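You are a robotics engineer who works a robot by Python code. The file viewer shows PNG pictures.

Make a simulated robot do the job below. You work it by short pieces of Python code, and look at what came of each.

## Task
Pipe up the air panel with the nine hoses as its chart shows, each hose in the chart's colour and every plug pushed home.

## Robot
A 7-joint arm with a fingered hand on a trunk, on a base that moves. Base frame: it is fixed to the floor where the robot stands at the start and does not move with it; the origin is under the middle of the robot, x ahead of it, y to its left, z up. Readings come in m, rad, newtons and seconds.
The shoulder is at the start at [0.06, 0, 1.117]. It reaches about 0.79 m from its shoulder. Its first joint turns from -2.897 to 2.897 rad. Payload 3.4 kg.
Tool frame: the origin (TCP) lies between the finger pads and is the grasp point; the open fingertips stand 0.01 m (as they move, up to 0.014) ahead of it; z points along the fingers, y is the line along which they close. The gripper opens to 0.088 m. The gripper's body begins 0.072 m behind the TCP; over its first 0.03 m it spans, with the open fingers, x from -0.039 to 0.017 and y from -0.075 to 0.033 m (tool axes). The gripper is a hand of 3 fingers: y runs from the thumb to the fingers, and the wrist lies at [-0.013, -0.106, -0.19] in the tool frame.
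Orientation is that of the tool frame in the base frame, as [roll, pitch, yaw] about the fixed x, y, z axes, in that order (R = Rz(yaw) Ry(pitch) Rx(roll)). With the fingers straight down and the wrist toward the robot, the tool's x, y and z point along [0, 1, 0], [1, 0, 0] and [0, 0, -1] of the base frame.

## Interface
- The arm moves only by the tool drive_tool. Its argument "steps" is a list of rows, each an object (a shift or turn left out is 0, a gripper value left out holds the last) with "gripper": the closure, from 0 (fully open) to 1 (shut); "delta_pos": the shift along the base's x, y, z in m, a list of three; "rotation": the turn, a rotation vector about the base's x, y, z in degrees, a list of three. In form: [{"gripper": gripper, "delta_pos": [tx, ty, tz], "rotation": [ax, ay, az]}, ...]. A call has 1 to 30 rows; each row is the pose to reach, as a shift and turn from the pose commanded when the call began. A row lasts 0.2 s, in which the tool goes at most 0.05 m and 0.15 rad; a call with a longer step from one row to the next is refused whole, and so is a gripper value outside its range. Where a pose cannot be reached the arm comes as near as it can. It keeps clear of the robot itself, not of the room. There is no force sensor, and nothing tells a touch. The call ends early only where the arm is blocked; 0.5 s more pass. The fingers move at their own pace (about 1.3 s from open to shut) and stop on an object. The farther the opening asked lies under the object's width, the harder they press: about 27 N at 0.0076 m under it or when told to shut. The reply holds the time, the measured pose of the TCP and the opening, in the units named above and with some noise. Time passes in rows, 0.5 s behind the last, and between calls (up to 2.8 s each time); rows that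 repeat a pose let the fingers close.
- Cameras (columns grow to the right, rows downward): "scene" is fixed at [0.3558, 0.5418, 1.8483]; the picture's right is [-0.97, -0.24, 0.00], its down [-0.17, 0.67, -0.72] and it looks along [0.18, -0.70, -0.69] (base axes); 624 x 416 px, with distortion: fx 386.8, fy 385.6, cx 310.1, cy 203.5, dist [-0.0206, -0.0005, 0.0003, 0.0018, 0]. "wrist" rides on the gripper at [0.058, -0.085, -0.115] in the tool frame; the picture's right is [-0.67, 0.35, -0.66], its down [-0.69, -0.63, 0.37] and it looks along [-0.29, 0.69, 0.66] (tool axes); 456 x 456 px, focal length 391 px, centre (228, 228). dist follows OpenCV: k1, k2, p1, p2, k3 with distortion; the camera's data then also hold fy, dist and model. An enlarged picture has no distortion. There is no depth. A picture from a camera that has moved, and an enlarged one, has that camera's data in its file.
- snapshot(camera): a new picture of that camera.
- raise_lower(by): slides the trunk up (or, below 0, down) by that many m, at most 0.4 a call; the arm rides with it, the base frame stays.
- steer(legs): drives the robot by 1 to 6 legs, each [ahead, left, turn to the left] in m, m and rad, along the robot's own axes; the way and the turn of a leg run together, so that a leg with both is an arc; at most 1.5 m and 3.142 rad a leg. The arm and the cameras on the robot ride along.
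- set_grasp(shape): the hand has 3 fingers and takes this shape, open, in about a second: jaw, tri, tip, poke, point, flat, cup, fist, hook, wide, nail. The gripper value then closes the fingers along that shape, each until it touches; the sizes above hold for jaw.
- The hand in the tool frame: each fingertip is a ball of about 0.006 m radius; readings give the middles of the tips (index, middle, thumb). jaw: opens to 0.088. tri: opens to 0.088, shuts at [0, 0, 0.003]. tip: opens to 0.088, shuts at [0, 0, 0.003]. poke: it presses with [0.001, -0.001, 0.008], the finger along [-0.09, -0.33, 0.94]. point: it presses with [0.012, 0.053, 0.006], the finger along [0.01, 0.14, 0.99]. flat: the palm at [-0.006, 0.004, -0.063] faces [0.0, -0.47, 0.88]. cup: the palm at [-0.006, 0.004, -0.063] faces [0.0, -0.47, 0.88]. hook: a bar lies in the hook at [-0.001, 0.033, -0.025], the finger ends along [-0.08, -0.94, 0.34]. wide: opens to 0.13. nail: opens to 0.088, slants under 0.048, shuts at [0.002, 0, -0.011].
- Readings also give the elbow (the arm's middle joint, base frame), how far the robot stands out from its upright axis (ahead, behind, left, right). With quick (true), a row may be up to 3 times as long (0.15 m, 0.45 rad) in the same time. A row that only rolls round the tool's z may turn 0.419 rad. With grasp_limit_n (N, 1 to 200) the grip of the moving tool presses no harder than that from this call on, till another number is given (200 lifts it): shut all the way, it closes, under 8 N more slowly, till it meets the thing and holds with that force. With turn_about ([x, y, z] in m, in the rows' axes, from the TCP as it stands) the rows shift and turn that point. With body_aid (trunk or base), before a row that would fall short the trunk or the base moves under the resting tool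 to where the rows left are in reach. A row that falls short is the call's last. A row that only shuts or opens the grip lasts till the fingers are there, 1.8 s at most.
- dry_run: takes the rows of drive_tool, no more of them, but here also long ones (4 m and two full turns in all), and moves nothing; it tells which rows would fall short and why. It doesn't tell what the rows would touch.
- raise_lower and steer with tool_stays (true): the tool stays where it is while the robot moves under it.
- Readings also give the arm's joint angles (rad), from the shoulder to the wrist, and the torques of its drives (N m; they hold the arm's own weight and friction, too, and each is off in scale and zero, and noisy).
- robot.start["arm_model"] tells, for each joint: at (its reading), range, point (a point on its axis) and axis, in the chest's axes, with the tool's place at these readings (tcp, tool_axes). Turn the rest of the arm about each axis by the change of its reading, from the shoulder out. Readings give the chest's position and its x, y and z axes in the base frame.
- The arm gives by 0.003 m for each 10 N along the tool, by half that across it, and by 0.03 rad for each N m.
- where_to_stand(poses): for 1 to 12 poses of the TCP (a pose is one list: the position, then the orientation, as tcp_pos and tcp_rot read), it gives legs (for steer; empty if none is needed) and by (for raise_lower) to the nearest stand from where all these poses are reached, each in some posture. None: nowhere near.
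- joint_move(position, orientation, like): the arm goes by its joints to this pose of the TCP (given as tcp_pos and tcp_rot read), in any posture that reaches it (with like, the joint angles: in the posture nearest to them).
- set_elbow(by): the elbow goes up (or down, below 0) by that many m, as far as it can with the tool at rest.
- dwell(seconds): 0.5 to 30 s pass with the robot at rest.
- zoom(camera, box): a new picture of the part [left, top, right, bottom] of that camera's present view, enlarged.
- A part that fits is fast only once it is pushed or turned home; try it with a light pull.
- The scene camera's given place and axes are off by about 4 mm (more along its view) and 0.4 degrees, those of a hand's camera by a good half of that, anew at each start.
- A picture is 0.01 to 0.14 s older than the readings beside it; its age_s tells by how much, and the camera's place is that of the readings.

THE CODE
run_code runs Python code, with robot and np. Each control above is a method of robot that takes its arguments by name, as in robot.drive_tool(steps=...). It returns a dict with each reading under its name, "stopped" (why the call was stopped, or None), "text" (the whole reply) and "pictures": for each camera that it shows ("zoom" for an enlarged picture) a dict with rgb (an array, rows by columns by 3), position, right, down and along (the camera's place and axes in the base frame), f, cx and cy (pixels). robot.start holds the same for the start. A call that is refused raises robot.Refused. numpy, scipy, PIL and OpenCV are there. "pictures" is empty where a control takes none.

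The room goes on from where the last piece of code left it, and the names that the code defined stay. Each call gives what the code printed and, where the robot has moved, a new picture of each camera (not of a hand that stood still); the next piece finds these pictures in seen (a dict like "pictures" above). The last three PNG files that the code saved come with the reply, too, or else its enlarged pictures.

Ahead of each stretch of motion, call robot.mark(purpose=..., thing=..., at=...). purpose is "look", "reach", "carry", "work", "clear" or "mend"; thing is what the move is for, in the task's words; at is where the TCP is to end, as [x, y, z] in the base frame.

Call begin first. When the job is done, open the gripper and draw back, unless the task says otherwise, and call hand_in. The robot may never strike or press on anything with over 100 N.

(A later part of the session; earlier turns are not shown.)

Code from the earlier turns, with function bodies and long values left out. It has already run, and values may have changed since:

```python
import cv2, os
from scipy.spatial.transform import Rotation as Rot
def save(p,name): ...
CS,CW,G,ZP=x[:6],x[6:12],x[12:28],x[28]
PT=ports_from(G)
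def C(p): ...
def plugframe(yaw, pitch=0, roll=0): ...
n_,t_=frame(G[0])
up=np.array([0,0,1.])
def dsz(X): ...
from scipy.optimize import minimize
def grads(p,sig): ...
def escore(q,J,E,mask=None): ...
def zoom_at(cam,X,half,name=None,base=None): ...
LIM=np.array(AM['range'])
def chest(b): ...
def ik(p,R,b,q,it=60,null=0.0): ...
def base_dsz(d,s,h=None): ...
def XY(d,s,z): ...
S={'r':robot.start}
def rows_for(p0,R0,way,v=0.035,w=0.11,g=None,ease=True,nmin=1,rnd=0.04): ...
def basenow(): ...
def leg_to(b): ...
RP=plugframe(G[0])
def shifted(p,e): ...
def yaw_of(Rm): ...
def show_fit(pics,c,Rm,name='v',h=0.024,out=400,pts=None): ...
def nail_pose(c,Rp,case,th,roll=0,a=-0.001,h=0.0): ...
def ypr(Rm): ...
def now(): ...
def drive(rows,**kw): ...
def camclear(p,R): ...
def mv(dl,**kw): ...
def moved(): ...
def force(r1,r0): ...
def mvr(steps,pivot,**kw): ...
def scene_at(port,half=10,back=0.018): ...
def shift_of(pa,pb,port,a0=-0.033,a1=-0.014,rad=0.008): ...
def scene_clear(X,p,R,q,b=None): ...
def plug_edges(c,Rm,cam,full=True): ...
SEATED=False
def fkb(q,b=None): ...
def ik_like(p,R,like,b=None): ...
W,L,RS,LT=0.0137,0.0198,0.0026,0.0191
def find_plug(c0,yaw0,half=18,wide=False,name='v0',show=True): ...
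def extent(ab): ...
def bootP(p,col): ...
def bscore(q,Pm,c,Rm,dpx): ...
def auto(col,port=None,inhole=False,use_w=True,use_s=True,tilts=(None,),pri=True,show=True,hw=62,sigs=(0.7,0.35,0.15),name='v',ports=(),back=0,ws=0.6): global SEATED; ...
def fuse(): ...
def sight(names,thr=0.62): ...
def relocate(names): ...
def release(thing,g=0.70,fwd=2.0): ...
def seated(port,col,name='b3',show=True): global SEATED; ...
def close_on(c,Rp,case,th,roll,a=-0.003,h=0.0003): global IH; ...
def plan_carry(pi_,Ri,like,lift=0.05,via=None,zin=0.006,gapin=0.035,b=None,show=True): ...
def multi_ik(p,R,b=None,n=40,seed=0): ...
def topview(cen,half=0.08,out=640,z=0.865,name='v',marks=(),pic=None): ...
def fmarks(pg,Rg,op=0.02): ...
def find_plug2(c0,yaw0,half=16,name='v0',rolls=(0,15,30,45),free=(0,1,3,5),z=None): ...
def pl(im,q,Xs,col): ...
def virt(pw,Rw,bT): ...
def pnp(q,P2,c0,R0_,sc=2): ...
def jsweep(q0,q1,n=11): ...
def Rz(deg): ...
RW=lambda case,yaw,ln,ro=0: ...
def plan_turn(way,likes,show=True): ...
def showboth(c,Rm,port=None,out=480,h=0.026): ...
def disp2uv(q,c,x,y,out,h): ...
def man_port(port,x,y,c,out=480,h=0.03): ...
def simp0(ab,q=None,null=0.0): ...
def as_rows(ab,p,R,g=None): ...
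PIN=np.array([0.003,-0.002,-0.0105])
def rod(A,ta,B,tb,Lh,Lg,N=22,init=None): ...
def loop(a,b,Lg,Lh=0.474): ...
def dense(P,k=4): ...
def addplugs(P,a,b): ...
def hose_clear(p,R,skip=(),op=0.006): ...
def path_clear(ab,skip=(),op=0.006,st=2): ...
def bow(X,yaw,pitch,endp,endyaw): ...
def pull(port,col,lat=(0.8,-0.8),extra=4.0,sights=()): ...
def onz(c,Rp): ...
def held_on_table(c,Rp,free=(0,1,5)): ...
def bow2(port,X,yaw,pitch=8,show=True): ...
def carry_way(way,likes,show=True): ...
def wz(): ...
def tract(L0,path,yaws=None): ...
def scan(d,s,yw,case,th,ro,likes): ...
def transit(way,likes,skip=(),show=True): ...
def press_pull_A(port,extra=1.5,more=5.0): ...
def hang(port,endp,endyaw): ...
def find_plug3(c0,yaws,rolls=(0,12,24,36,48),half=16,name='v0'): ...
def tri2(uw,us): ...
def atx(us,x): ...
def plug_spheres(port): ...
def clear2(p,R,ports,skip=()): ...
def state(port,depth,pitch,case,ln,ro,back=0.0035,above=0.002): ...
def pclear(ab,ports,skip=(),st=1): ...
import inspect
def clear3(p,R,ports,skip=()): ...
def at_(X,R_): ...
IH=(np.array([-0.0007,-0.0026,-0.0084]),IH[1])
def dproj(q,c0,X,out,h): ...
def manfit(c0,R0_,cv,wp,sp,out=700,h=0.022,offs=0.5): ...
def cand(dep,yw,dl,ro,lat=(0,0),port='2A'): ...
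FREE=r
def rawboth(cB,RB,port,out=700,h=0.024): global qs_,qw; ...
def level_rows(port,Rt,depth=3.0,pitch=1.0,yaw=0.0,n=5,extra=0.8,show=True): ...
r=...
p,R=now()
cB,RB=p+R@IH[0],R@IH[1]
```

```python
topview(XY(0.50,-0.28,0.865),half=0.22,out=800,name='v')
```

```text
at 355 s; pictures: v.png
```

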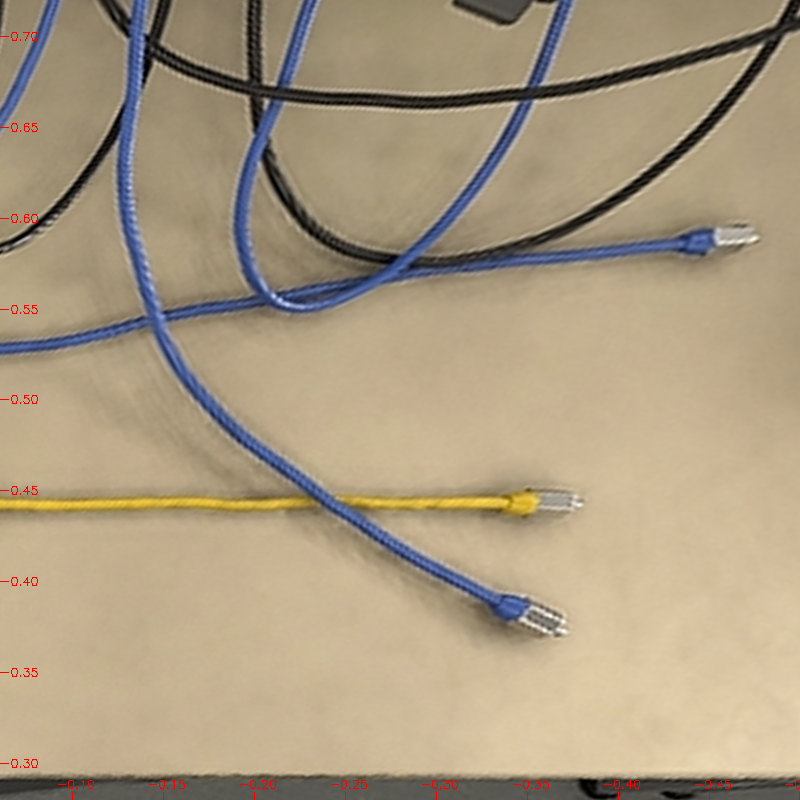

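```python
c,Rp=find_plug3(XY(0.3775,-0.359,ZP),(-106,-113,-120),rolls=(0,15,30,45))
X=dsz(c); yw=ypr(Rp)[0]
for th in (16,24):
  for ro in (0,):
    scan(X[0],X[1],yw,'B',th,ro,([0.6,0.6,0.1,2.2,0.3,-0.3,-1.5],[0.9,0.7,0.6,2.3,0.5,-0.5,-1.5],[0.3,0.5,-0.4,2.3,0.5,-0.4,-1.5]))
pg,Rg=nail_pose(c,plugframe(yaw_of(Rp)),'B',24,0,a=-0.003,h=0.010)
print('wrist',dsz(pg+Rg@np.array([-0.013,-0.106,-0.19])))
print(multi_ik(pg,Rg))
```

```text
[(np.float64(0.48), [-117.0, 1.0, 16.0]), (np.float64(0.48), [-117.0, 1.0, 23.0]), (np.float64(0.45), [-115.0, -4.0, 23.0]), (np.float64(0.45), [-118.0, 4.0, -36.0]), (np.float64(0.44), [-122.0, -1.0, 5.0]), (np.float64(0.43), [-119.0, -2.0, 5.0])]
[ 0.3782 -0.3478  0.8694] [-117.1   -0.    15.8]
(np.float64(0.37822628336334696), np.float64(-0.3478193554360827), np.float64(-117.1), 'B', 16) [([0.49, 0.27, 0.3, 2.57, 0.78, -0.67, -0.65], np.float64(0.1212), np.float64(1.36)), ([0.99, 0.36, 0.75, 2.57, 0.82, -0.78, -0.82], np.float64(0.1186), np.float64(1.35)), ([0.1, 0.26, -0.06, 2.57, 0.75, -0.6, -0.55], np.float64(0.1224), np.float64(1.36))]
(np.float64(0.37822628336334696), np.float64(-0.3478193554360827), np.float64(-117.1), 'B', 24) [([0.4, 0.37, 0.33, 2.57, 1.01, -0.81, -0.81], np.float64(0.0877), np.float64(1.35)), ([0.86, 0.49, 0.74, 2.57, 0.99, -0.98, -0.95], np.float64(0.0842), np.float64(1.34)), ([-0.0, 0.35, -0.03, 2.57, 1.01, -0.71, -0.72], np.float64(0.0896), np.float64(1.35))]
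wrist [ 0.3131 -0.244   1.0492]
[]
at 355 s; pictures: v0.png
```

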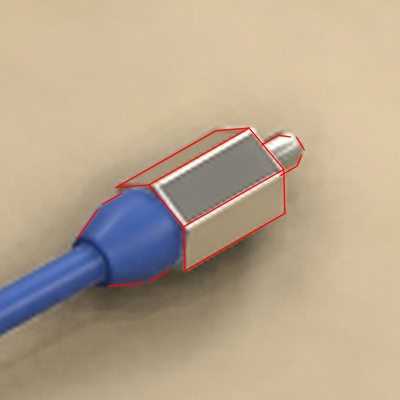

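```python
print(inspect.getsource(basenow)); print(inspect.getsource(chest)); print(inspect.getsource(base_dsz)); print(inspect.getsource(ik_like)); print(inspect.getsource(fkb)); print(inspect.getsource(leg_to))
print({k:v for k,v in S['r'].items() if k not in('pictures','text')})
print(robot.start['text'][:1500])
def P6(p,R): return [float(a) for a in p]+[float(a) for a in Rot.from_matrix(R).as_euler('xyz')]
pu=state('PUA',0.009,0,'B',26,-15)
print(robot.where_to_stand(poses=[P6(pg,Rg),P6(*pu)]))
```

```text
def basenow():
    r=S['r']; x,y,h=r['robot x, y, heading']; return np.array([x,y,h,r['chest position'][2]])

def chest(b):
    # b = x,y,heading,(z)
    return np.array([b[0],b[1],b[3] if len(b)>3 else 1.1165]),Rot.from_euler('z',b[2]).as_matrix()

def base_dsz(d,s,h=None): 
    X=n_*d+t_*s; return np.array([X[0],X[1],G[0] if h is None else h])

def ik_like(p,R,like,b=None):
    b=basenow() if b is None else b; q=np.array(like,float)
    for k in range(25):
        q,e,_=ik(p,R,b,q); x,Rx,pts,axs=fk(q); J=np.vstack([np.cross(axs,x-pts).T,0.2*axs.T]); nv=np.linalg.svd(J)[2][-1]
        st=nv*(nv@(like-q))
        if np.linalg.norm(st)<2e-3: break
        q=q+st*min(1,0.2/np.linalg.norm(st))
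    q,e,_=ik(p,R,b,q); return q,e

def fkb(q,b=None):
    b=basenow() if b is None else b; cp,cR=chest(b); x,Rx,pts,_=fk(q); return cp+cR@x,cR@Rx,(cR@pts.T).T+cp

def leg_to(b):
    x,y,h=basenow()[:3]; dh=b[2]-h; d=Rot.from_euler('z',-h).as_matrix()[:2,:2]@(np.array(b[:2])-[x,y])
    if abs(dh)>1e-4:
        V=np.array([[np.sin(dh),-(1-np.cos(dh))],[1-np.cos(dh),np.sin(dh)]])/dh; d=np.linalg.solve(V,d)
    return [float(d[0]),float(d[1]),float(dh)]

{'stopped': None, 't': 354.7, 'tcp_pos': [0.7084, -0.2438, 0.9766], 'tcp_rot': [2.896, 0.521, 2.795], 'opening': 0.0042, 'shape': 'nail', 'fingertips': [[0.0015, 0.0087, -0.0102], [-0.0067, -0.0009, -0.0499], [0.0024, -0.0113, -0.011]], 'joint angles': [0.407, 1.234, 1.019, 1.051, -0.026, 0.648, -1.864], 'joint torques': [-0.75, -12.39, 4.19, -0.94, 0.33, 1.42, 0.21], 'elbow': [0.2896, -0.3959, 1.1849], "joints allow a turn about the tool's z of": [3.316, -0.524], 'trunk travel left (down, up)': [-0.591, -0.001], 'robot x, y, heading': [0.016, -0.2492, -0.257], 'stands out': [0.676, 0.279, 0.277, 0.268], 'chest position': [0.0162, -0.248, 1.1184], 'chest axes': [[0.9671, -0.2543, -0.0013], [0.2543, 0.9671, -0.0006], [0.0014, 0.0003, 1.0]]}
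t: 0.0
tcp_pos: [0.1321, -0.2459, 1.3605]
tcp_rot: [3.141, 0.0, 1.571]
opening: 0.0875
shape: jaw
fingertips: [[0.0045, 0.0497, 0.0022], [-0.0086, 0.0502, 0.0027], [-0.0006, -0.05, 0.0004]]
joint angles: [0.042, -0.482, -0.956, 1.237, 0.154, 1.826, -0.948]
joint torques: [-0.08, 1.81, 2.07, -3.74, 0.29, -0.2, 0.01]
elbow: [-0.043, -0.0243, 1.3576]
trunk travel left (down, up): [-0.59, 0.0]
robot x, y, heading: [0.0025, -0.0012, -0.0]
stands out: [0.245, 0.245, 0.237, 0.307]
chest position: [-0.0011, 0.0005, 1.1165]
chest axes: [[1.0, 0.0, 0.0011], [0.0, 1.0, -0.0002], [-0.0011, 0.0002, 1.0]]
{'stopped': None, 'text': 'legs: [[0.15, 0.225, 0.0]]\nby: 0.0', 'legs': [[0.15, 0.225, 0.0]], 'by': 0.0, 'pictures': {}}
at 355 s; pictures: scene, wrist
```

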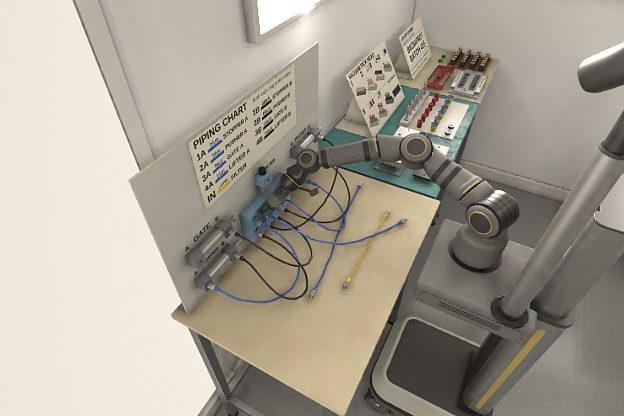

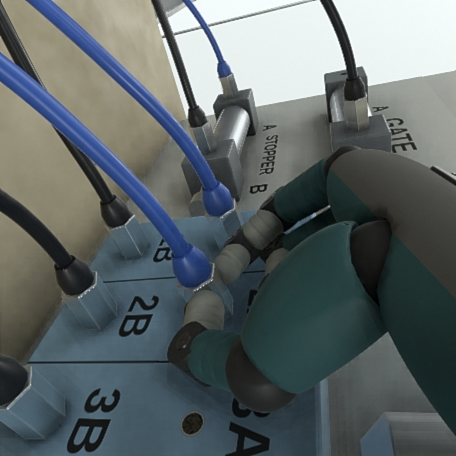

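```python
cY,RY=find_plug(XY(0.443,-0.347,ZP),G[0]-np.pi/2,show=False)
th=26; ro=6
pg,Rg=nail_pose(c,plugframe(yaw_of(Rp)),'A',th,ro,a=-0.003,h=0.010)
scan(X[0],X[1],yw,'A',th,ro,([-0.8,1.1,-1.1,2.1,0.5,1.1,2.6],[-0.4,0.8,-0.6,2.1,0.5,1.1,2.6]))
p0_,R0_=nail_pose(c,plugframe(yaw_of(Rp)),'A',th,ro,a=-0.004,h=0.0)
for a in ((0.001,-0.020,-0.0115),(0,-0.038,-0.013)): print(np.round(dsz(p0_+R0_@np.array(a)),4))
for ln,r_ in ((26,40),(26,30),(30,30),(22,35)):
    pu=state('PUA',0.009,0,'A',ln,r_); q_,e_=ik_like(*pu,np.array([0,1,-0.3,1,-0.2,0.9,1.8]))
    print(ln,r_,np.round(q_,2),round(e_,4),'cam',camclear(*pu),'scene',scene_clear(PT['PUA']-n_*0.012,*pu,q_))
p,R=now(); q0=np.array(S['r']['joint angles'])
way1=[(p-R[:,2]*0.03-n_*0.006,R),(p-R[:,2]*0.075-n_*0.025-t_*0.01,R),(XY(0.635,-0.13,1.07),RW('B',-45,16,5)),(XY(0.59,-0.19,1.075),RW('B',-90,4,0)),(XY(0.55,-0.24,1.07),RW('A',45,6,0)),(XY(0.51,-0.28,1.055),RW('A',8,14,0))]
ab1=transit(way1,[None,None,[0.4,0.8,0.6,1.5,0,0.5,-1.0],[0.1,0.5,0.1,1.7,0,0.5,0.0],[-0.2,0.5,-0.3,1.7,0,0.6,0.8],[-0.5,0.6,-0.6,1.8,0.1,0.8,1.4]])
print(np.degrees(Rot.from_matrix(ab1[-1][1]@R.T).magnitude()))
```

```text
plug on table [ 0.4396 -0.3349  0.8686] [-84.3  -0.    0. ] 0.27
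(np.float64(0.37822628336334696), np.float64(-0.3478193554360827), np.float64(-117.1), 'A', 26) [([-0.73, 1.17, -1.05, 1.97, 0.7, 1.32, 3.02], np.float64(0.0002), np.float64(1.21)), ([-0.74, 1.18, -1.06, 1.97, 0.72, 1.33, 3.0], np.float64(0.0001), np.float64(1.2))]
[ 0.3974 -0.3521  0.872 ]
[ 0.414  -0.3589  0.8748]
26 40 [ 0.14  0.77 -0.05  1.05  0.11  0.97  1.64] 0.0 cam [ 0.7598 -0.3138  1.207 ] scene -0.0020074058148965342
26 30 [ 0.02  0.75 -0.15  1.09 -0.03  0.93  1.73] 0.0 cam [ 0.7598 -0.2869  1.2067] scene -0.004240686236654237
30 30 [-0.01  0.7  -0.17  1.18 -0.04  0.83  1.79] 0.0 cam [ 0.751  -0.2869  1.2066] scene -0.004972358937952345
22 35 [ 0.09  0.81 -0.09  0.96  0.04  1.06  1.64] 0.0 cam [ 0.7685 -0.3     1.207 ] scene -0.0026795905387658383
26 rows; postures [[0.5, 1.13, 1.05, 1.22, -0.01, 0.61, -1.84], [0.7, 0.97, 1.15, 1.48, 0.04, 0.58, -1.82], [0.48, 0.3, 0.69, 1.82, 0.16, 0.35, -0.88], [-0.02, 0.08, 0.12, 1.95, -0.32, 0.49, 0.34], [-0.31, -0.02, -0.15, 2.1, -0.73, 0.72, 1.45], [-0.6, -0.04, -0.42, 2.19, -0.85, 0.98, 2.18]]
 front [0.739 0.682 0.664 0.657 0.655 0.645 0.638 0.629 0.612 0.595 0.576 0.55  0.543] 
 low [0.986 1.032 1.032 1.045 1.067 1.062 1.067 1.076 1.071 1.07  1.07  1.062 1.058]
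[[0.736, -0.06, 0.994], [0.668, -0.082, 1.035], [0.644, -0.108, 1.046], [0.622, -0.14, 1.063], [0.599, -0.171, 1.065], [0.578, -0.198, 1.071], [0.557, -0.224, 1.068], [0.538, -0.25, 1.063], [0.514, -0.276, 1.055]]
sim end [ 0.02 -0.04  0.2   2.19 -0.83  0.96  2.18] err 0.0 elbow [ 0.164 -0.231  1.38 ] min|J6| 0.35 margin [2.17 0.89 1.44 0.37 2.03 1.05 0.82]
[(0.026, 'idx tip', 'b1'), (0.057, 'th knuckle', 'b3'), (0.065, 'th knuckle', 'b3'), (0.084, 'th tip', 'b3'), (0.104, 'idx tip', 'b3'), (0.098, 'idx tip', 'b3'), (0.107, 'idx tip', 'b3'), (0.126, 'idx tip', 'b3'), (0.119, 'idx tip', 'k4'), (0.116, 'idx tip', 'k4'), (0.116, 'idx tip', 'k4'), (0.119, 'idx tip', 'k4'), (0.129, 'idx tip', 'k4')]
169.6722602256523
at 355 s; pictures: 1175_zoom.png
```

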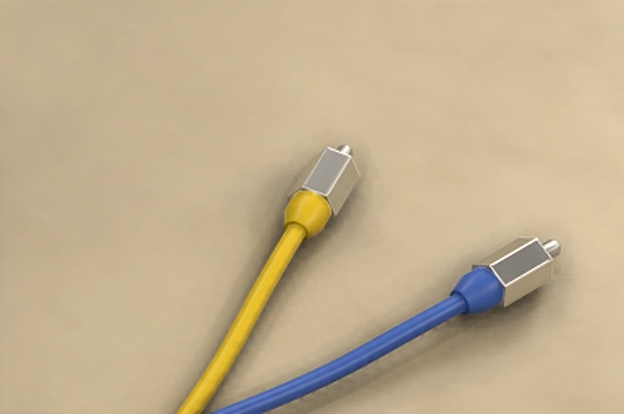

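```python
print(LIM.T, [j['range'] for j in robot.start['arm_model']['joints']] if 'joints' in robot.start['arm_model'] else robot.start['arm_model'].keys())
for th_,ro_ in ((26,0),(26,8),(18,0),(18,8),(34,0)):
    pg_,Rg_=nail_pose(c,plugframe(yaw_of(Rp)),'A',th_,ro_,a=-0.003,h=0.0)
    for lk in ([-0.8,1.3,-1.2,2.0,0.7,1.3,2.8],[-0.8,1.6,-1.4,2.0,0.9,1.5,2.6],[-0.7,1.9,-1.5,2.0,1.1,1.7,2.4]):
        q_,e_=ik_like(pg_,Rg_,np.array(lk)); print(th_,ro_,np.round(q_,2),round(e_,4),'elbow',np.round(dsz(fkb(q_)[2][3]),3))
```

```text
[[-2.8623 -1.4661 -2.5656  0.0349 -2.8623 -2.0071 -3.002 ]
 [ 2.8623  2.0595  2.5656  2.5656  2.8623  2.0071  3.002 ]] dict_keys(['at', 'range', 'point', 'axis', 'slides', 'tcp', 'tool_axes'])
26 0 [-0.73  1.31 -1.11  1.88  0.76  1.49  2.92] 0.0002 elbow [ 0.351 -0.09   1.172]
26 0 [-0.83  1.56 -1.29  1.88  0.97  1.67  2.77] 0.0001 elbow [ 0.34  -0.068  1.111]
26 0 [-0.89  1.82 -1.44  1.88  1.16  1.87  2.65] 0.0002 elbow [ 0.325 -0.065  1.049]
26 8 [-0.82  1.26 -1.15  1.99  0.82  1.37  2.94] 0.0 elbow [ 0.336 -0.075  1.183]
26 8 [-0.91  1.54 -1.31  1.99  1.04  1.57  2.79] 0.0 elbow [ 0.325 -0.051  1.117]
26 8 [-0.97  1.82 -1.44  1.99  1.23  1.79  2.69] 0.0 elbow [ 0.31  -0.05   1.051]
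18 0 [-0.68  1.24 -1.11  1.92  0.79  1.47  2.8 ] 0.0 elbow [ 0.355 -0.104  1.188]
18 0 [-0.78  1.5  -1.28  1.92  1.    1.66  2.65] 0.0 elbow [ 0.348 -0.077  1.127]
18 0 [-0.84  1.77 -1.43  1.92  1.19  1.87  2.54] 0.0 elbow [ 0.335 -0.071  1.063]
18 8 [-0.77  1.19 -1.14  2.04  0.85  1.34  2.81] 0.0001 elbow [ 0.34  -0.089  1.202]
18 8 [-0.87  1.48 -1.31  2.04  1.08  1.56  2.66] 0.0 elbow [ 0.333 -0.06   1.134]
18 8 [-0.93  1.76 -1.44  2.04  1.27  1.79  2.56] 0.0 elbow [ 0.32  -0.054  1.065]
34 0 [-0.79  1.43 -1.15  1.83  0.77  1.55  3.  ] 0.0001 elbow [ 0.344 -0.075  1.142]
34 0 [-0.87  1.63 -1.29  1.83  0.94  1.69  2.88] 0.0 elbow [ 0.333 -0.061  1.094]
34 0 [-0.92  1.88 -1.44  1.83  1.13  1.88  2.76] 0.0001 elbow [ 0.316 -0.062  1.034]
at 355 s; pictures: none, as the robot has not moved
```

```python
th=19; ro=3
pg,Rg=nail_pose(c,plugframe(yaw_of(Rp)),'A',th,ro,a=-0.003,h=0.010)
p,R=now()
def tryway(way,show=False):
    rows,ab=rows_for(p,R,way,v=0.045,w=0.143); b=basenow(); q=np.array(S['r']['joint angles']); Q=[]; E=[]
    for p_,R_ in ab: q,e,P_=ik(p_,R_,b,q,null=0.0); Q.append(q); E.append(e)
    Q=np.array(Q); print(len(ab),'end',np.round(q,2),'maxerr',round(max(E),4),'min q2',Q[:,1].min().round(2),'min|q6|',np.abs(Q[:,5]).min().round(2),'max dq',np.abs(np.diff(Q,axis=0)).max(0).round(2))
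    if show: print(np.round(Q[::3],2))
    return ab
st_=[(p-R[:,2]*0.03-n_*0.006,R),(p-R[:,2]*0.07-n_*0.025-t_*0.005,R)]
en_=[(pg+up*0.06,Rg),(pg,Rg)]
W1=st_+[(XY(0.62,-0.11,1.03),RW('B',-45,14,-8)),(XY(0.58,-0.16,1.015),RW('B',-90,0,-20)),(XY(0.55,-0.22,1.005),RW('A',45,6,18)),(XY(0.51,-0.28,0.995),RW('A',0,12,10)),(XY(0.44,-0.33,0.97),RW('A',-60,16,4))]+en_
ab=tryway(W1,True)
W2=st_+[(XY(0.62,-0.07,1.03),RW('B',-45,14,-8)),(XY(0.58,-0.08,1.015),RW('B',-90,0,-20)),(XY(0.54,-0.11,1.005),RW('A',45,6,18)),(XY(0.49,-0.17,0.995),RW('A',0,12,10)),(XY(0.42,-0.26,0.97),RW('A',-60,16,4))]+en_
ab=tryway(W2,True)
W3=st_+[(XY(0.62,-0.15,1.03),RW('B',-45,14,-8)),(XY(0.58,-0.25,1.025),RW('B',-90,0,-20)),(XY(0.54,-0.33,1.015),RW('A',45,6,18)),(XY(0.49,-0.38,0.995),RW('A',0,12,10)),(XY(0.42,-0.38,0.97),RW('A',-60,16,4))]+en_
ab=tryway(W3,True)
```

```text
44 end [-0.62  1.03 -0.99  1.97  0.61  1.33  2.96] maxerr 0.0001 min q2 0.12 min|q6| 0.4 max dq [0.15 0.12 0.16 0.18 0.12 0.07 0.22]
[[ 0.46  1.18  1.04  1.16 -0.02  0.62 -1.85]
 [ 0.66  0.82  1.06  1.58  0.07  0.46 -1.62]
 [ 0.4   0.48  0.7   1.71  0.08  0.41 -1.07]
 [ 0.05  0.37  0.33  1.72 -0.11  0.55 -0.46]
 [-0.05  0.35  0.19  1.73 -0.14  0.66 -0.05]
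 [-0.08  0.34  0.09  1.75 -0.13  0.76  0.29]
 [-0.14  0.25 -0.03  1.89 -0.19  0.7   0.72]
 [-0.21  0.18 -0.14  2.02 -0.32  0.68  1.2 ]
 [-0.31  0.12 -0.23  2.13 -0.55  0.74  1.8 ]
 [-0.36  0.13 -0.26  2.18 -0.65  0.87  2.29]
 [-0.41  0.21 -0.32  2.14 -0.57  1.04  2.62]
 [-0.59  0.33 -0.58  2.09 -0.37  1.15  2.82]
 [-0.72  0.53 -0.85  2.03 -0.05  1.23  2.9 ]
 [-0.74  0.76 -1.04  2.    0.3   1.35  2.94]
 [-0.65  0.99 -1.03  1.98  0.58  1.36  2.96]]
44 end [-0.62  1.03 -0.99  1.97  0.62  1.33  2.95] maxerr 0.0001 min q2 0.16 min|q6| 0.38 max dq [0.18 0.13 0.18 0.18 0.09 0.08 0.25]
[[ 0.46  1.18  1.04  1.16 -0.02  0.62 -1.85]
 [ 0.64  0.82  1.05  1.58  0.07  0.45 -1.6 ]
 [ 0.27  0.48  0.63  1.69  0.06  0.4  -1.  ]
 [-0.14  0.41  0.23  1.66 -0.15  0.56 -0.33]
 [-0.27  0.41  0.09  1.64 -0.18  0.7   0.11]
 [-0.34  0.41  0.    1.65 -0.16  0.81  0.5 ]
 [-0.46  0.31 -0.12  1.82 -0.24  0.77  0.99]
 [-0.58  0.23 -0.22  1.96 -0.36  0.79  1.52]
 [-0.7   0.17 -0.29  2.08 -0.52  0.88  2.07]
 [-0.75  0.16 -0.33  2.14 -0.55  1.02  2.51]
 [-0.87  0.23 -0.52  2.14 -0.42  1.14  2.76]
 [-1.05  0.36 -0.84  2.13 -0.19  1.21  2.89]
 [-1.    0.56 -1.    2.09  0.09  1.27  2.92]
 [-0.84  0.77 -1.09  2.03  0.35  1.36  2.94]
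 [-0.65  1.   -1.04  1.98  0.59  1.36  2.95]]
44 end [-0.58  0.98 -0.94  1.97  0.56  1.3   3.  ] maxerr 0.0001 min q2 0.07 min|q6| 0.42 max dq [0.12 0.12 0.14 0.18 0.15 0.08 0.22]
[[ 0.46  1.18  1.04  1.16 -0.02  0.62 -1.85]
 [ 0.69  0.82  1.07  1.59  0.07  0.47 -1.63]
 [ 0.52  0.49  0.77  1.73  0.09  0.43 -1.15]
 [ 0.25  0.35  0.43  1.76 -0.05  0.55 -0.61]
 [ 0.21  0.32  0.29  1.76 -0.07  0.67 -0.27]
 [ 0.22  0.31  0.17  1.75 -0.06  0.78  0.03]
 [ 0.22  0.23  0.06  1.89 -0.1   0.7   0.39]
 [ 0.19  0.16 -0.05  2.01 -0.2   0.64  0.81]
 [ 0.1   0.09 -0.15  2.16 -0.51  0.61  1.47]
 [ 0.03  0.08 -0.17  2.24 -0.72  0.72  2.08]
 [-0.03  0.14 -0.17  2.22 -0.7   0.94  2.51]
 [-0.2   0.23 -0.33  2.17 -0.55  1.09  2.81]
 [-0.47  0.42 -0.66  2.08 -0.22  1.19  2.95]
 [-0.62  0.66 -0.93  2.01  0.19  1.31  3.  ]
 [-0.61  0.94 -0.98  1.98  0.53  1.33  3.  ]]
at 355 s; pictures: none, as the robot has not moved
```

```python
th=16; ro=3
pg,Rg=nail_pose(c,plugframe(yaw_of(Rp)),'A',th,ro,a=-0.003,h=0.010)
def mkway():
    p,R=now()
    return [(p-R[:,2]*0.03-n_*0.006,R),(p-R[:,2]*0.07-n_*0.025-t_*0.005,R),(XY(0.62,-0.10,1.035),RW('B',-45,14,-8)),(XY(0.58,-0.14,1.02),RW('B',-90,0,-20)),(XY(0.545,-0.19,1.01),RW('A',45,6,18)),(XY(0.50,-0.25,1.0),RW('A',0,12,10)),(XY(0.43,-0.31,0.97),RW('A',-60,15,4)),(pg+up*0.06,Rg),(pg,Rg)]
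p,R=now(); ab=tryway(mkway()); path_clear(ab,st=3); print(np.round(extent(ab)[0][::3],3))
sub=ab[1::2]+[ab[-1]]
d=robot.dry_run(steps=as_rows(sub,p,R,0.71)); print(d['text'], [k for k in d])
print([round(np.degrees(Rot.from_matrix(a[1]@R.T).magnitude())) for a in ab])
```

```text
44 end [-0.53  0.93 -0.91  1.98  0.55  1.28  2.97] maxerr 0.0001 min q2 0.09 min|q6| 0.4 max dq [0.16 0.13 0.16 0.18 0.11 0.07 0.23]
[(0.024, 'idx tip', 'b1'), (0.059, 'th knuckle', 'b3'), (0.079, 'th knuckle', 'b3'), (0.085, 'idx tip', 'b3'), (0.071, 'idx tip', 'b3'), (0.065, 'idx tip', 'b3'), (0.077, 'idx tip', 'k4'), (0.079, 'idx knuckle', 'k4'), (0.1, 'idx tip', 'k4'), (0.125, 'th knuckle', 'b3'), (0.124, 'th knuckle', 'b3'), (0.128, 'th knuckle', 'b3'), (0.136, 'th knuckle', 'b3'), (0.144, 'wrist', 'k4'), (0.112, 'wrist', 'k4')]
[0.74  0.677 0.656 0.646 0.642 0.631 0.606 0.576 0.555 0.55  0.548 0.536 0.538 0.544 0.539]
every row is in reach
fingertips at the last pose, as now bent (base frame): [[0.27, -0.423, 0.879], [0.289, -0.414, 0.915], [0.285, -0.438, 0.881]] ['stopped', 'text', 'every row is in reach', 'fingertips at the last pose, as now bent (base frame)', 'pictures']
[0, 0, 2, 10, 19, 27, 35, 43, 51, 58, 66, 74, 81, 89, 97, 104, 111, 118, 125, 132, 139, 146, 152, 159, 166, 172, 179, 174, 167, 160, 153, 146, 140, 133, 126, 119, 112, 105, 98, 92, 85, 80, 80, 80]
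at 355 s; pictures: scene, wrist
```

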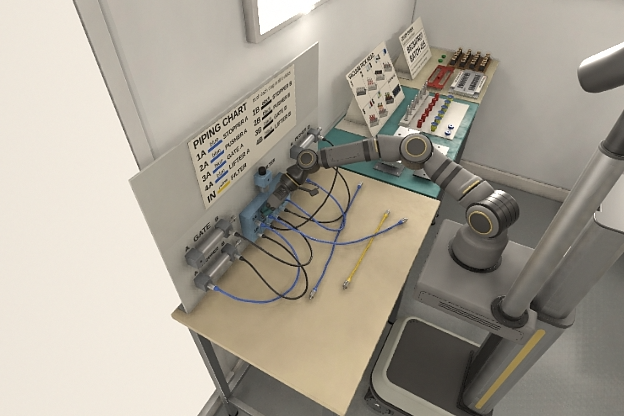

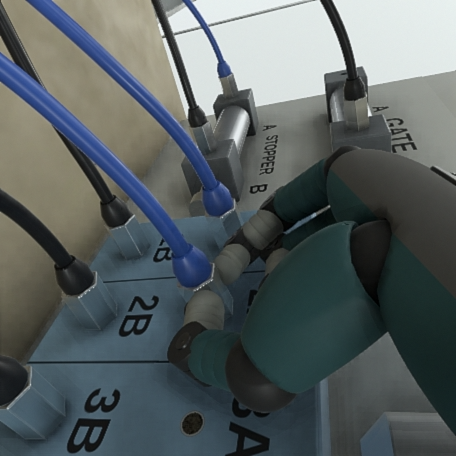

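```python
r=release('blue hose plug in 2A',g=0.79,fwd=3.5)
relocate(['3A'])
p,R=now(); Rm=RP@plugframe(0,np.radians(2),np.radians(-5)); c_=PT['2A']+Rm[:,0]*(0.009-LT); IH=(R.T@(c_-p),R.T@Rm)
res_=auto('blue','2A',inhole=True,pri=False,back=0,name='v1')
p,R=now(); cB,RB=p+R@IH[0],R@IH[1]; showboth(cB,RB,'2A',out=600,h=0.024)
```

```text
t 355.7 stopped None tcp dsz [ 0.7469 -0.0567  0.977 ] open 0.0181 q [0.398, 1.241, 1.018, 1.033, -0.028, 0.656, -1.866] tq [-0.14, -13.13, 4.63, -3.11, 0.35, -0.2, 0.0]
3A 0.83 [-0.4 -0.3] | 
stand shift [-0.1  0.3  0.2] [ 0.5 -0.3  0.   0.4  0.3  0.1 -0.2  0.2  0.2  0.8  1.1]
plug [ 0.7427 -0.0591  0.9817] ypr [ 0.6  7.9 -5.7] | in hand [ 1.6 -2.1 -5.9] tilt 22.5 skew 0.2
score 0.41 tip - port [ 7.8 -0.3  0.9] scene off [-0.1  0.2 -0.2] lean 30.1
at 356 s; pictures: scene, wrist, v1.png, v.png
```

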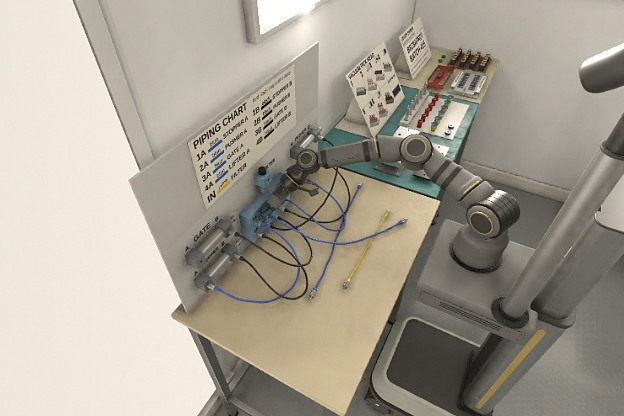

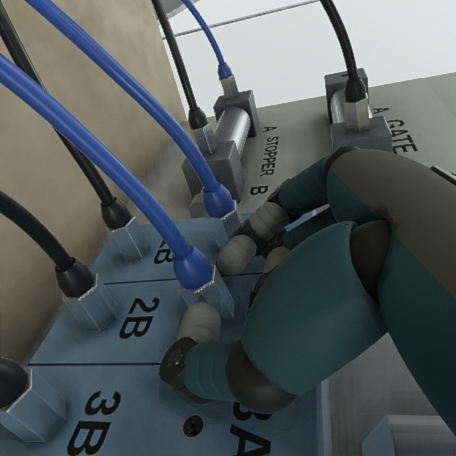

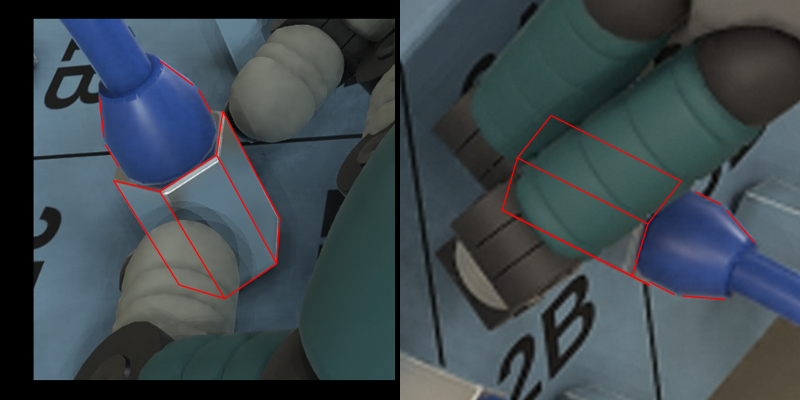

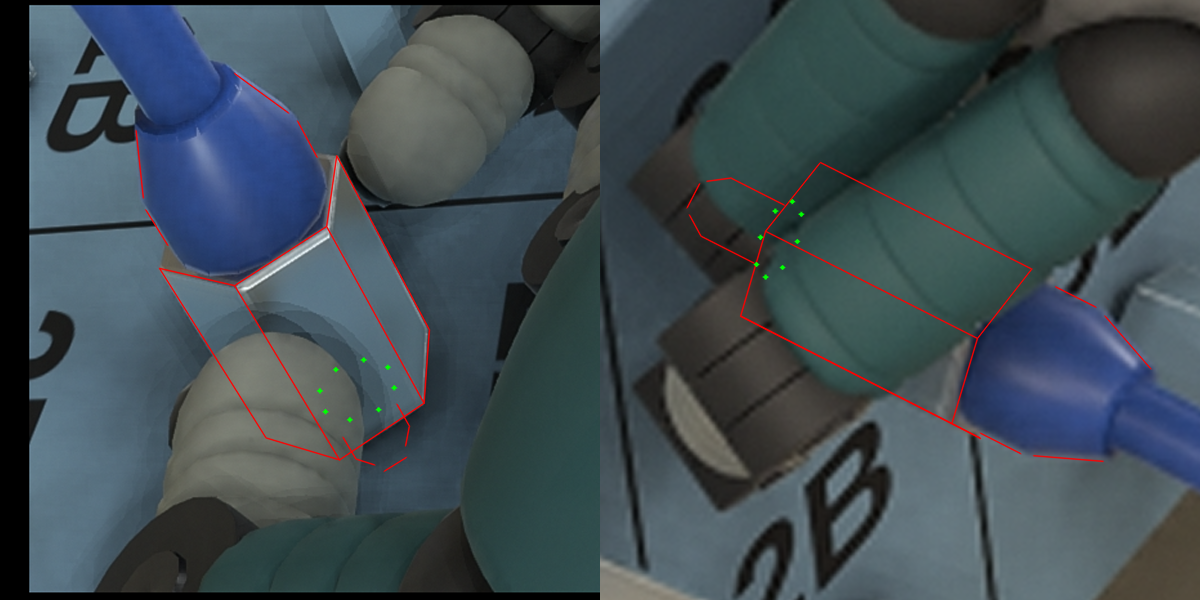

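```python
IH2A=IH
def wseat(port,col,rolls=(0,15,30,45),half=62):
    global SEATED
    pw=shifted(zoom_at('wrist',PT[port]-n_*0.012,half),S['e']); q=C(pw); pp=q['f']/np.linalg.norm(PT[port]-q['position'])/1000; Pm=bootP(pw,col); best=None; SEATED=True
    pre={sg:(grads(q,max(1,sg*pp)),cv2.GaussianBlur(Pm,(0,0),max(1,sg*pp))) for sg in (0.5,0.25,0.12)}
    def un_(x):
        Rm=RP@plugframe(*np.radians([x[1]*3,x[2]*3,x[3]*6])); return PT[port]+t_*x[4]/1000+up*x[5]/1000+Rm[:,0]*(x[0]/1000-LT),Rm
    for ro in rolls:
        x=np.array([8.7,0,0.7,ro/6,0,0])
        for sg in (0.5,0.25,0.12):
            J,Bm=pre[sg]
            def f(x):
                c,Rm=un_(x); return -escore(q,J,plug_edges(c,Rm,q['position']))-0.4*bscore(q,Bm,c,Rm,max(1.5,sg*pp))+0.01*(x[4]**2+x[5]**2)
            so=minimize(f,x,method='Nelder-Mead',options=dict(initial_simplex=np.vstack([x,x+np.eye(6)*sg*1.5]),xatol=0.02,fatol=1e-4)); x=so.x
        if best is None or so.fun<best[0]: best=(so.fun,x)
    x=best[1]; c,Rm=un_(x); print(port,'depth',round(x[0],1),'yaw,pitch,roll',np.round(x[1:4]*[3,3,6],1),'lat',np.round(x[4:],1),'score',round(-best[0],2))
    show_fit([q],c,Rm,h=0.026,out=400,name='w_'+port); SEATED=False
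for k,col in (('1A','blue'),('2B','black'),('2A','blue')): wseat(k,col)
```

```text
1A depth 5.1 yaw,pitch,roll [ 8.4  0.6 50.1] lat [-0.2 -0.5] score 0.24
2B depth 9.1 yaw,pitch,roll [ 1.2  1.4 38.1] lat [ 0.  -0.2] score 0.51
2A depth 7.4 yaw,pitch,roll [ 0.9  7.8 -6. ] lat [-0.9  0.1] score 0.37
at 356 s; pictures: w_1A.png, w_2B.png, w_2A.png
```

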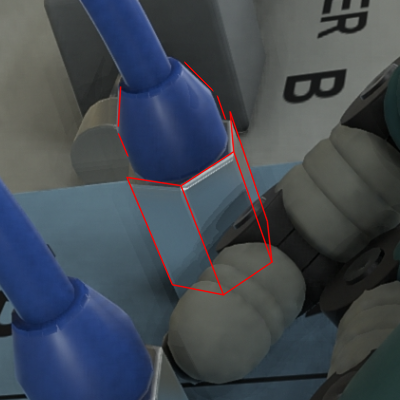

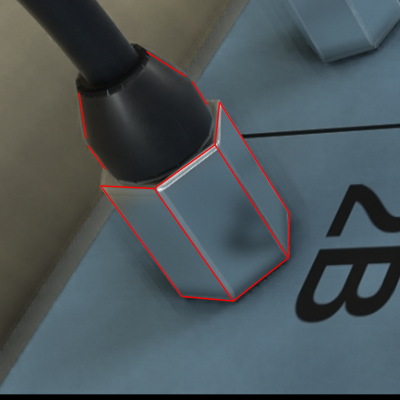

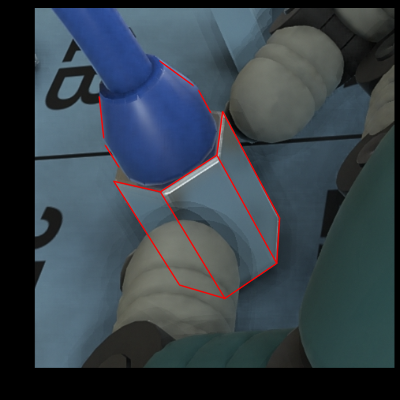

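```python
IH=IH2A; p,R=now(); cP,RPl=p+R@IH[0],R@IH[1]
dp=R@(IH[0]-np.array([-0.0022,-0.0022,-0.0088])); print(dsz(dp)*1000)
robot.mark(purpose='mend',thing='blue hose plug in 2A, pinch again to press it home',at=[float(a) for a in p+dp])
rows=[{'delta_pos':(dp*0.8).tolist()},{'delta_pos':(dp*1.1).tolist()},{'delta_pos':(dp*1.1).tolist(),'gripper':1.0}]
r=drive(rows,grasp_limit_n=27); print(r['fingertips'],force(r,FREE)); moved()
relocate(['3A']); p,R=now(); IH=(R.T@(cP-p),R.T@RPl)
res_=auto('blue','2A',inhole=True,pri=False,back=0,name='v1',tilts=(None,(23,0,12),(23,0,-12)))
p,R=now(); tips=p+np.array(S['r']['fingertips'])[[0,2]]@R.T; print(np.round((tips-p-R@IH[0])@RP*1000,1))
```

```text
[-1.8266  0.9085 -4.2918]
t 357.7 stopped None tcp dsz [ 0.7465 -0.0561  0.9745] open 0.0084 q [0.4, 1.246, 1.018, 1.042, -0.028, 0.648, -1.871] tq [0.42, -13.14, 4.46, -2.89, 0.23, -0.24, -0.03]
[[0.0031, 0.0094, -0.0096], [-0.0069, -0.0028, -0.0445], [0.0026, -0.0128, -0.0119]] [ 0.7 -0.   0. ]
moved fk [-1.4  1.2 -4. ] tcp [-0.5  0.6 -2.5]
3A 0.85 [-0.2 -0.5] | 
stand shift [-0.4 -0.1  0.7] [-0.  -0.2 -0.6 -0.   0.9  0.   0.   0.1  0.5  0.7 -1.2]
0.27 [ 0.9  6.3 -6.3]; 0.33 [ -1.2   6.2 -12.9]; 0.3 [ -1.5   5.7 -23.7]; plug [ 0.7438 -0.0584  0.9816] ypr [ -1.2   6.2 -12.9] | in hand [-1.7 -1.1 -8.8] tilt 23.9 skew -1.8
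score 0.33 tip - port [ 9.1 -0.3  0.4] scene off [ 0.2 -0.1  0.2] lean 30.1
[[ -4.8  10.5   0.5]
 [ -4.8 -11.7  -2. ]]
at 358 s; pictures: scene, wrist, v1.png
```

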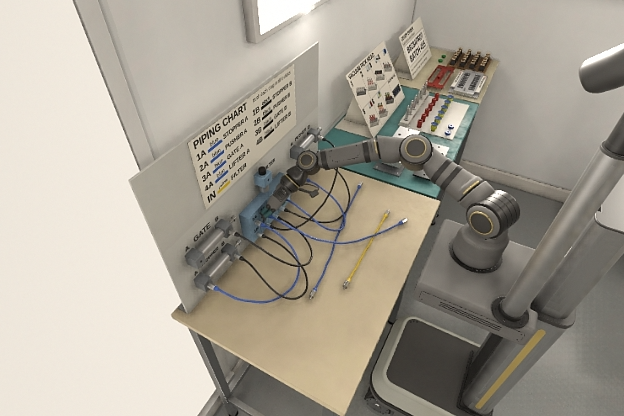

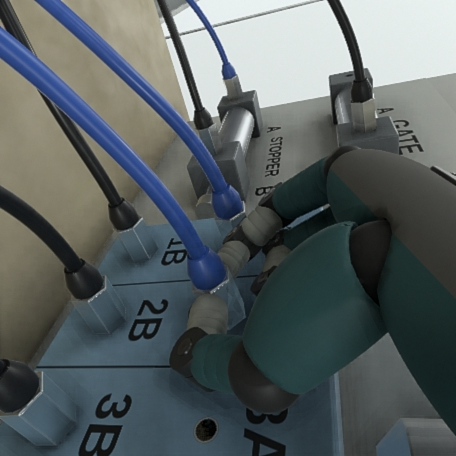

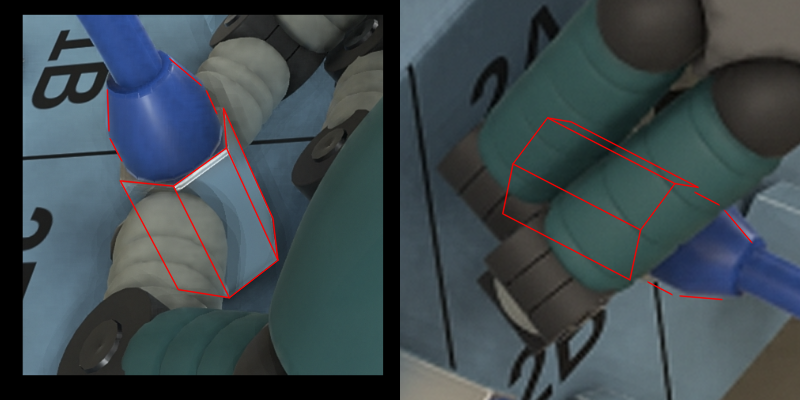

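```python
FREE=S['r']
robot.mark(purpose='work',thing='push blue hose plug home in 2A',at=[float(a) for a in now()[0]+n_*0.004])
r=mv([(1.5,-0.2,1.0),(4.0,-0.3,1.3),(6.5,-0.3,1.0),(8.8,-0.3,0.6),(10.0,-0.3,0.4),(10.0,-0.3,0.4)])
moved(); print(force(r,FREE),r['fingertips'])
relocate(['3A']); res_=auto('blue','2A',inhole=True,tilts=((28,-2,0),(28,0,10),(28,0,-10)),pri=False)
p,R=now(); cB,RB=p+R@IH[0],R@IH[1]; showboth(cB,RB,'2A',out=600,h=0.024); print(clear3(p,R,('1A','4A')))
```

```text
t 359.1 stopped None tcp dsz [ 0.7509 -0.0559  0.9745] open 0.0085 q [0.37, 1.265, 1.012, 0.976, -0.031, 0.684, -1.871] tq [2.28, -15.15, 4.02, -6.66, -0.05, -2.76, -0.33]
moved fk [6.1 0.2 0.9] tcp [4.4 0.1 0. ]
[12.9  0.6 -0.8] [[0.0031, 0.0094, -0.0096], [-0.0075, -0.0026, -0.0492], [0.0047, -0.0135, -0.0113]]
3A 0.84 [-2.1 -0.4] | 
stand shift [-0.3  1.6  0.3] [ 0.6 -0.9  0.2  2.4  0.5  0.2 -0.3  0.5 -0.4  0.9  1.4]
0.35 [ -2.8   3.4 -15.3]; 0.35 [ -2.7   3.3 -15.3]; 0.35 [ -2.8   3.4 -15.3]; plug [ 0.7443 -0.0581  0.9825] ypr [ -2.8   3.4 -15.3] | in hand [ 1.7 -1.  -9.4] tilt 26.1 skew -4.2
score 0.35 tip - port [ 9.6 -0.4  0.3] scene off [ 0.1  0.1 -0. ] lean 30.0
{'1A': (6.3, 'idx1'), '4A': (35.0, 'th1'), 'hose': (20.3, 'idx1:b1'), 'face': 1.7}
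at 359 s; pictures: scene, wrist, v.png
```

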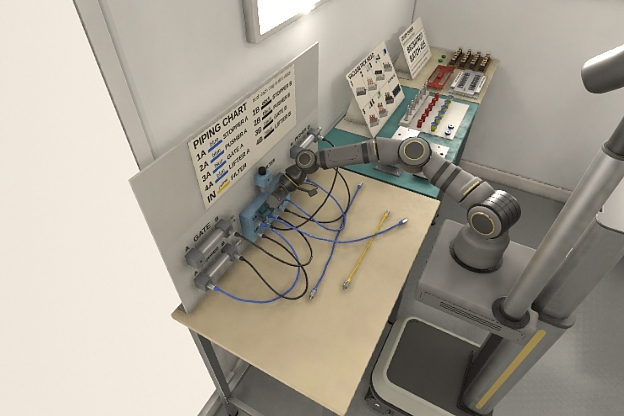

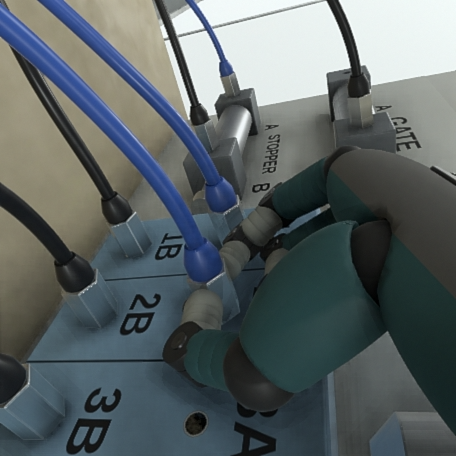

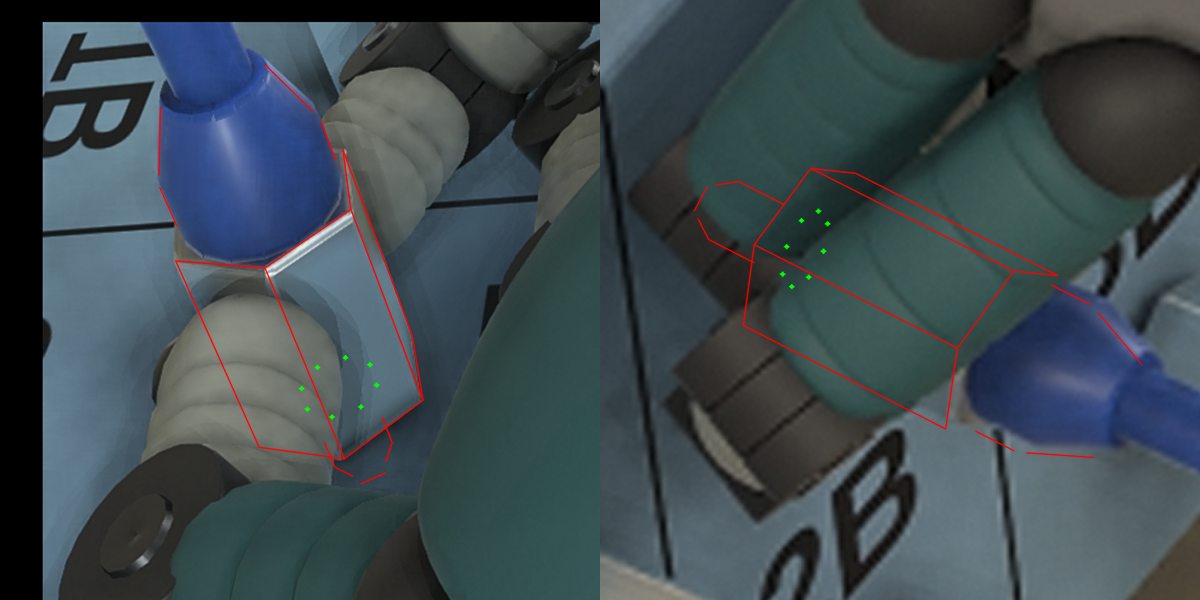

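```python
r=mv([(1.5,-0.2,0.3),(3.2,-0.4,0.5),(4.5,-0.5,0.5),(4.5,-0.5,0.5)])
moved(); print(force(r,FREE),r['fingertips'])
relocate(['3A']); res_=auto('blue','2A',inhole=True,tilts=((28,-2,0),),pri=False)
p,R=now(); cB,RB=p+R@IH[0],R@IH[1]; showboth(cB,RB,'2A',out=600,h=0.024); print(clear3(p,R,('1A','4A')))
```

```text
t 360.0 stopped None tcp dsz [ 0.7541 -0.0572  0.9767] open 0.0086 q [0.351, 1.279, 1.009, 0.935, -0.033, 0.707, -1.871] tq [2.76, -15.14, 3.88, -8.7, -0.11, -3.83, -0.52]
moved fk [ 3.3  0.7 -0.5] tcp [ 3.2 -1.2  2.2]
[19.2  1.3 -1.4] [[0.0026, 0.0079, -0.011], [-0.0075, -0.0026, -0.0492], [0.0062, -0.0126, -0.0123]]
3A 0.83 [-0.5 -0.7] | 
stand shift [0.  0.2 0.6] [ 0.3 -0.8  0.1  0.3  0.9  0.2 -0.1  0.5 -0.6  2.8 -0.2]
plug [ 0.7439 -0.0585  0.9832] ypr [ -1.    1.  -14.7] | in hand [  4.4  -1.5 -10.9] tilt 28.7 skew -3.1
score 0.34 tip - port [ 9.2 -0.2  0.2] scene off [-0.2  0.1 -0.2] lean 29.9
{'1A': (6.8, 'idx1'), '4A': (35.5, 'th1'), 'hose': (22.5, 'idx1:b1'), 'face': -1.1}
at 360 s; pictures: scene, wrist, v.png
```

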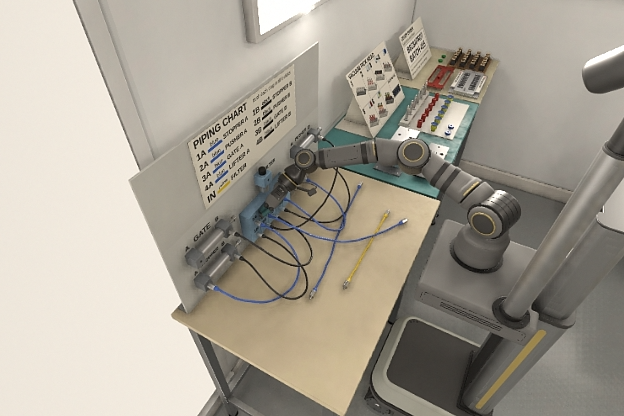

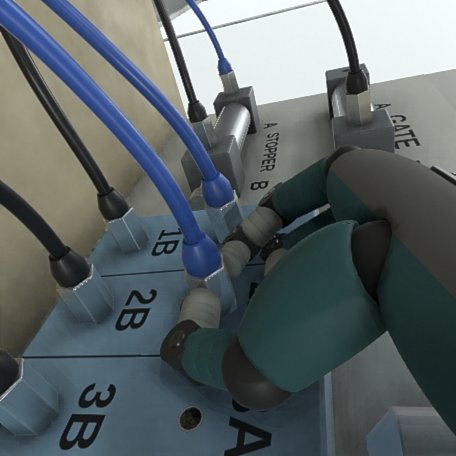

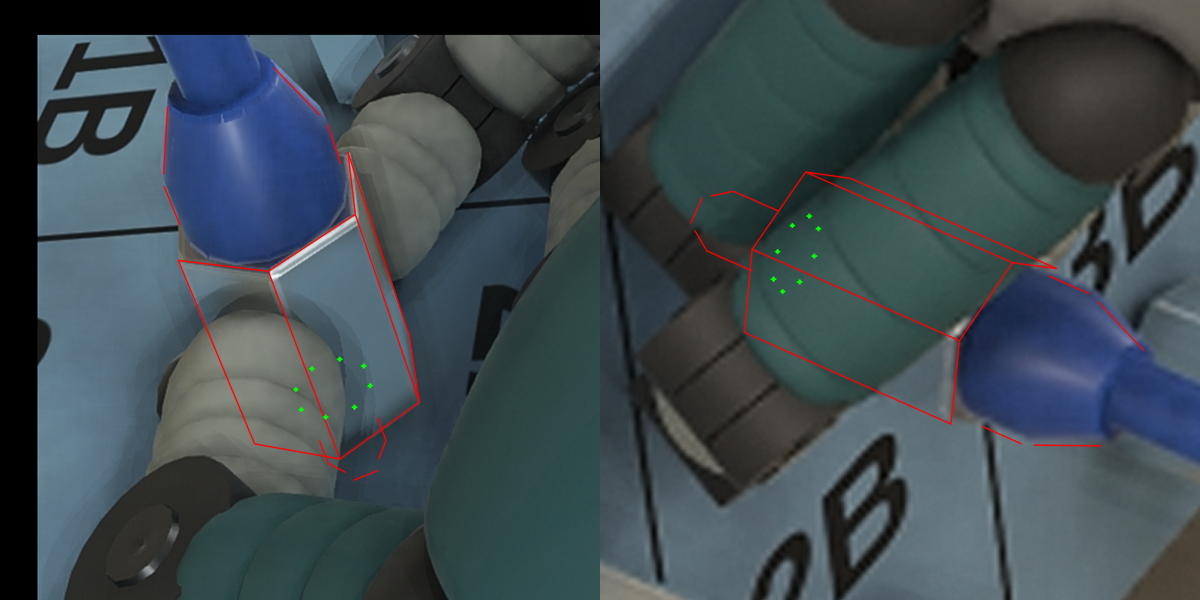

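```python
pa=scene_at('2A',10,0.018)
robot.mark(purpose='work',thing='light pull on blue hose plug in 2A',at=[float(a) for a in now()[0]-n_*0.005])
res_=pull('2A','blue',lat=(0.3,0.5),extra=7.0,sights=('3A',)); moved()
pb=scene_at('2A',10,0.018)
save(np.vstack([np.asarray(pa['rgb']),np.asarray(pb['rgb'])]).astype(np.uint8),'cmp')
try: print(shift_of(pa,pb,'2A',a0=-0.036,a1=-0.024))
except Exception as e: print(e)
```

```text
t 361.3 stopped None tcp dsz [ 0.7489 -0.0573  0.9736] open 0.0058 q [0.405, 1.241, 1.018, 1.047, -0.026, 0.648, -1.869] tq [-0.35, -12.66, 4.23, -1.02, 0.37, 1.3, 0.24]
pull [-8.1 -1.3  0.8]
3A 0.84 [-0.1 -0.7] | 
stand shift [0.5 0.2 0.3] [ 0.6 -0.3  0.8  0.1  0.4  0.1 -0.3  0.2 -0.4  1.   1.5]
plug [ 0.7426 -0.0589  0.9823] ypr [  0.5   3.3 -23.4] | in hand [ 1.1 -0.6 -9.6] tilt 27.1 skew -0.6
score 0.41 tip - port [ 7.9 -0.2 -0. ] scene off [-0.   0.1 -0.1] lean 30.2
moved fk [-9.5 -2.5  1.1] tcp [-5.2 -0.1 -3.1]
(array([-3.51,  0.96]), np.float64(0.737))
at 362 s; pictures: scene, wrist, v1.png, cmp.png
```

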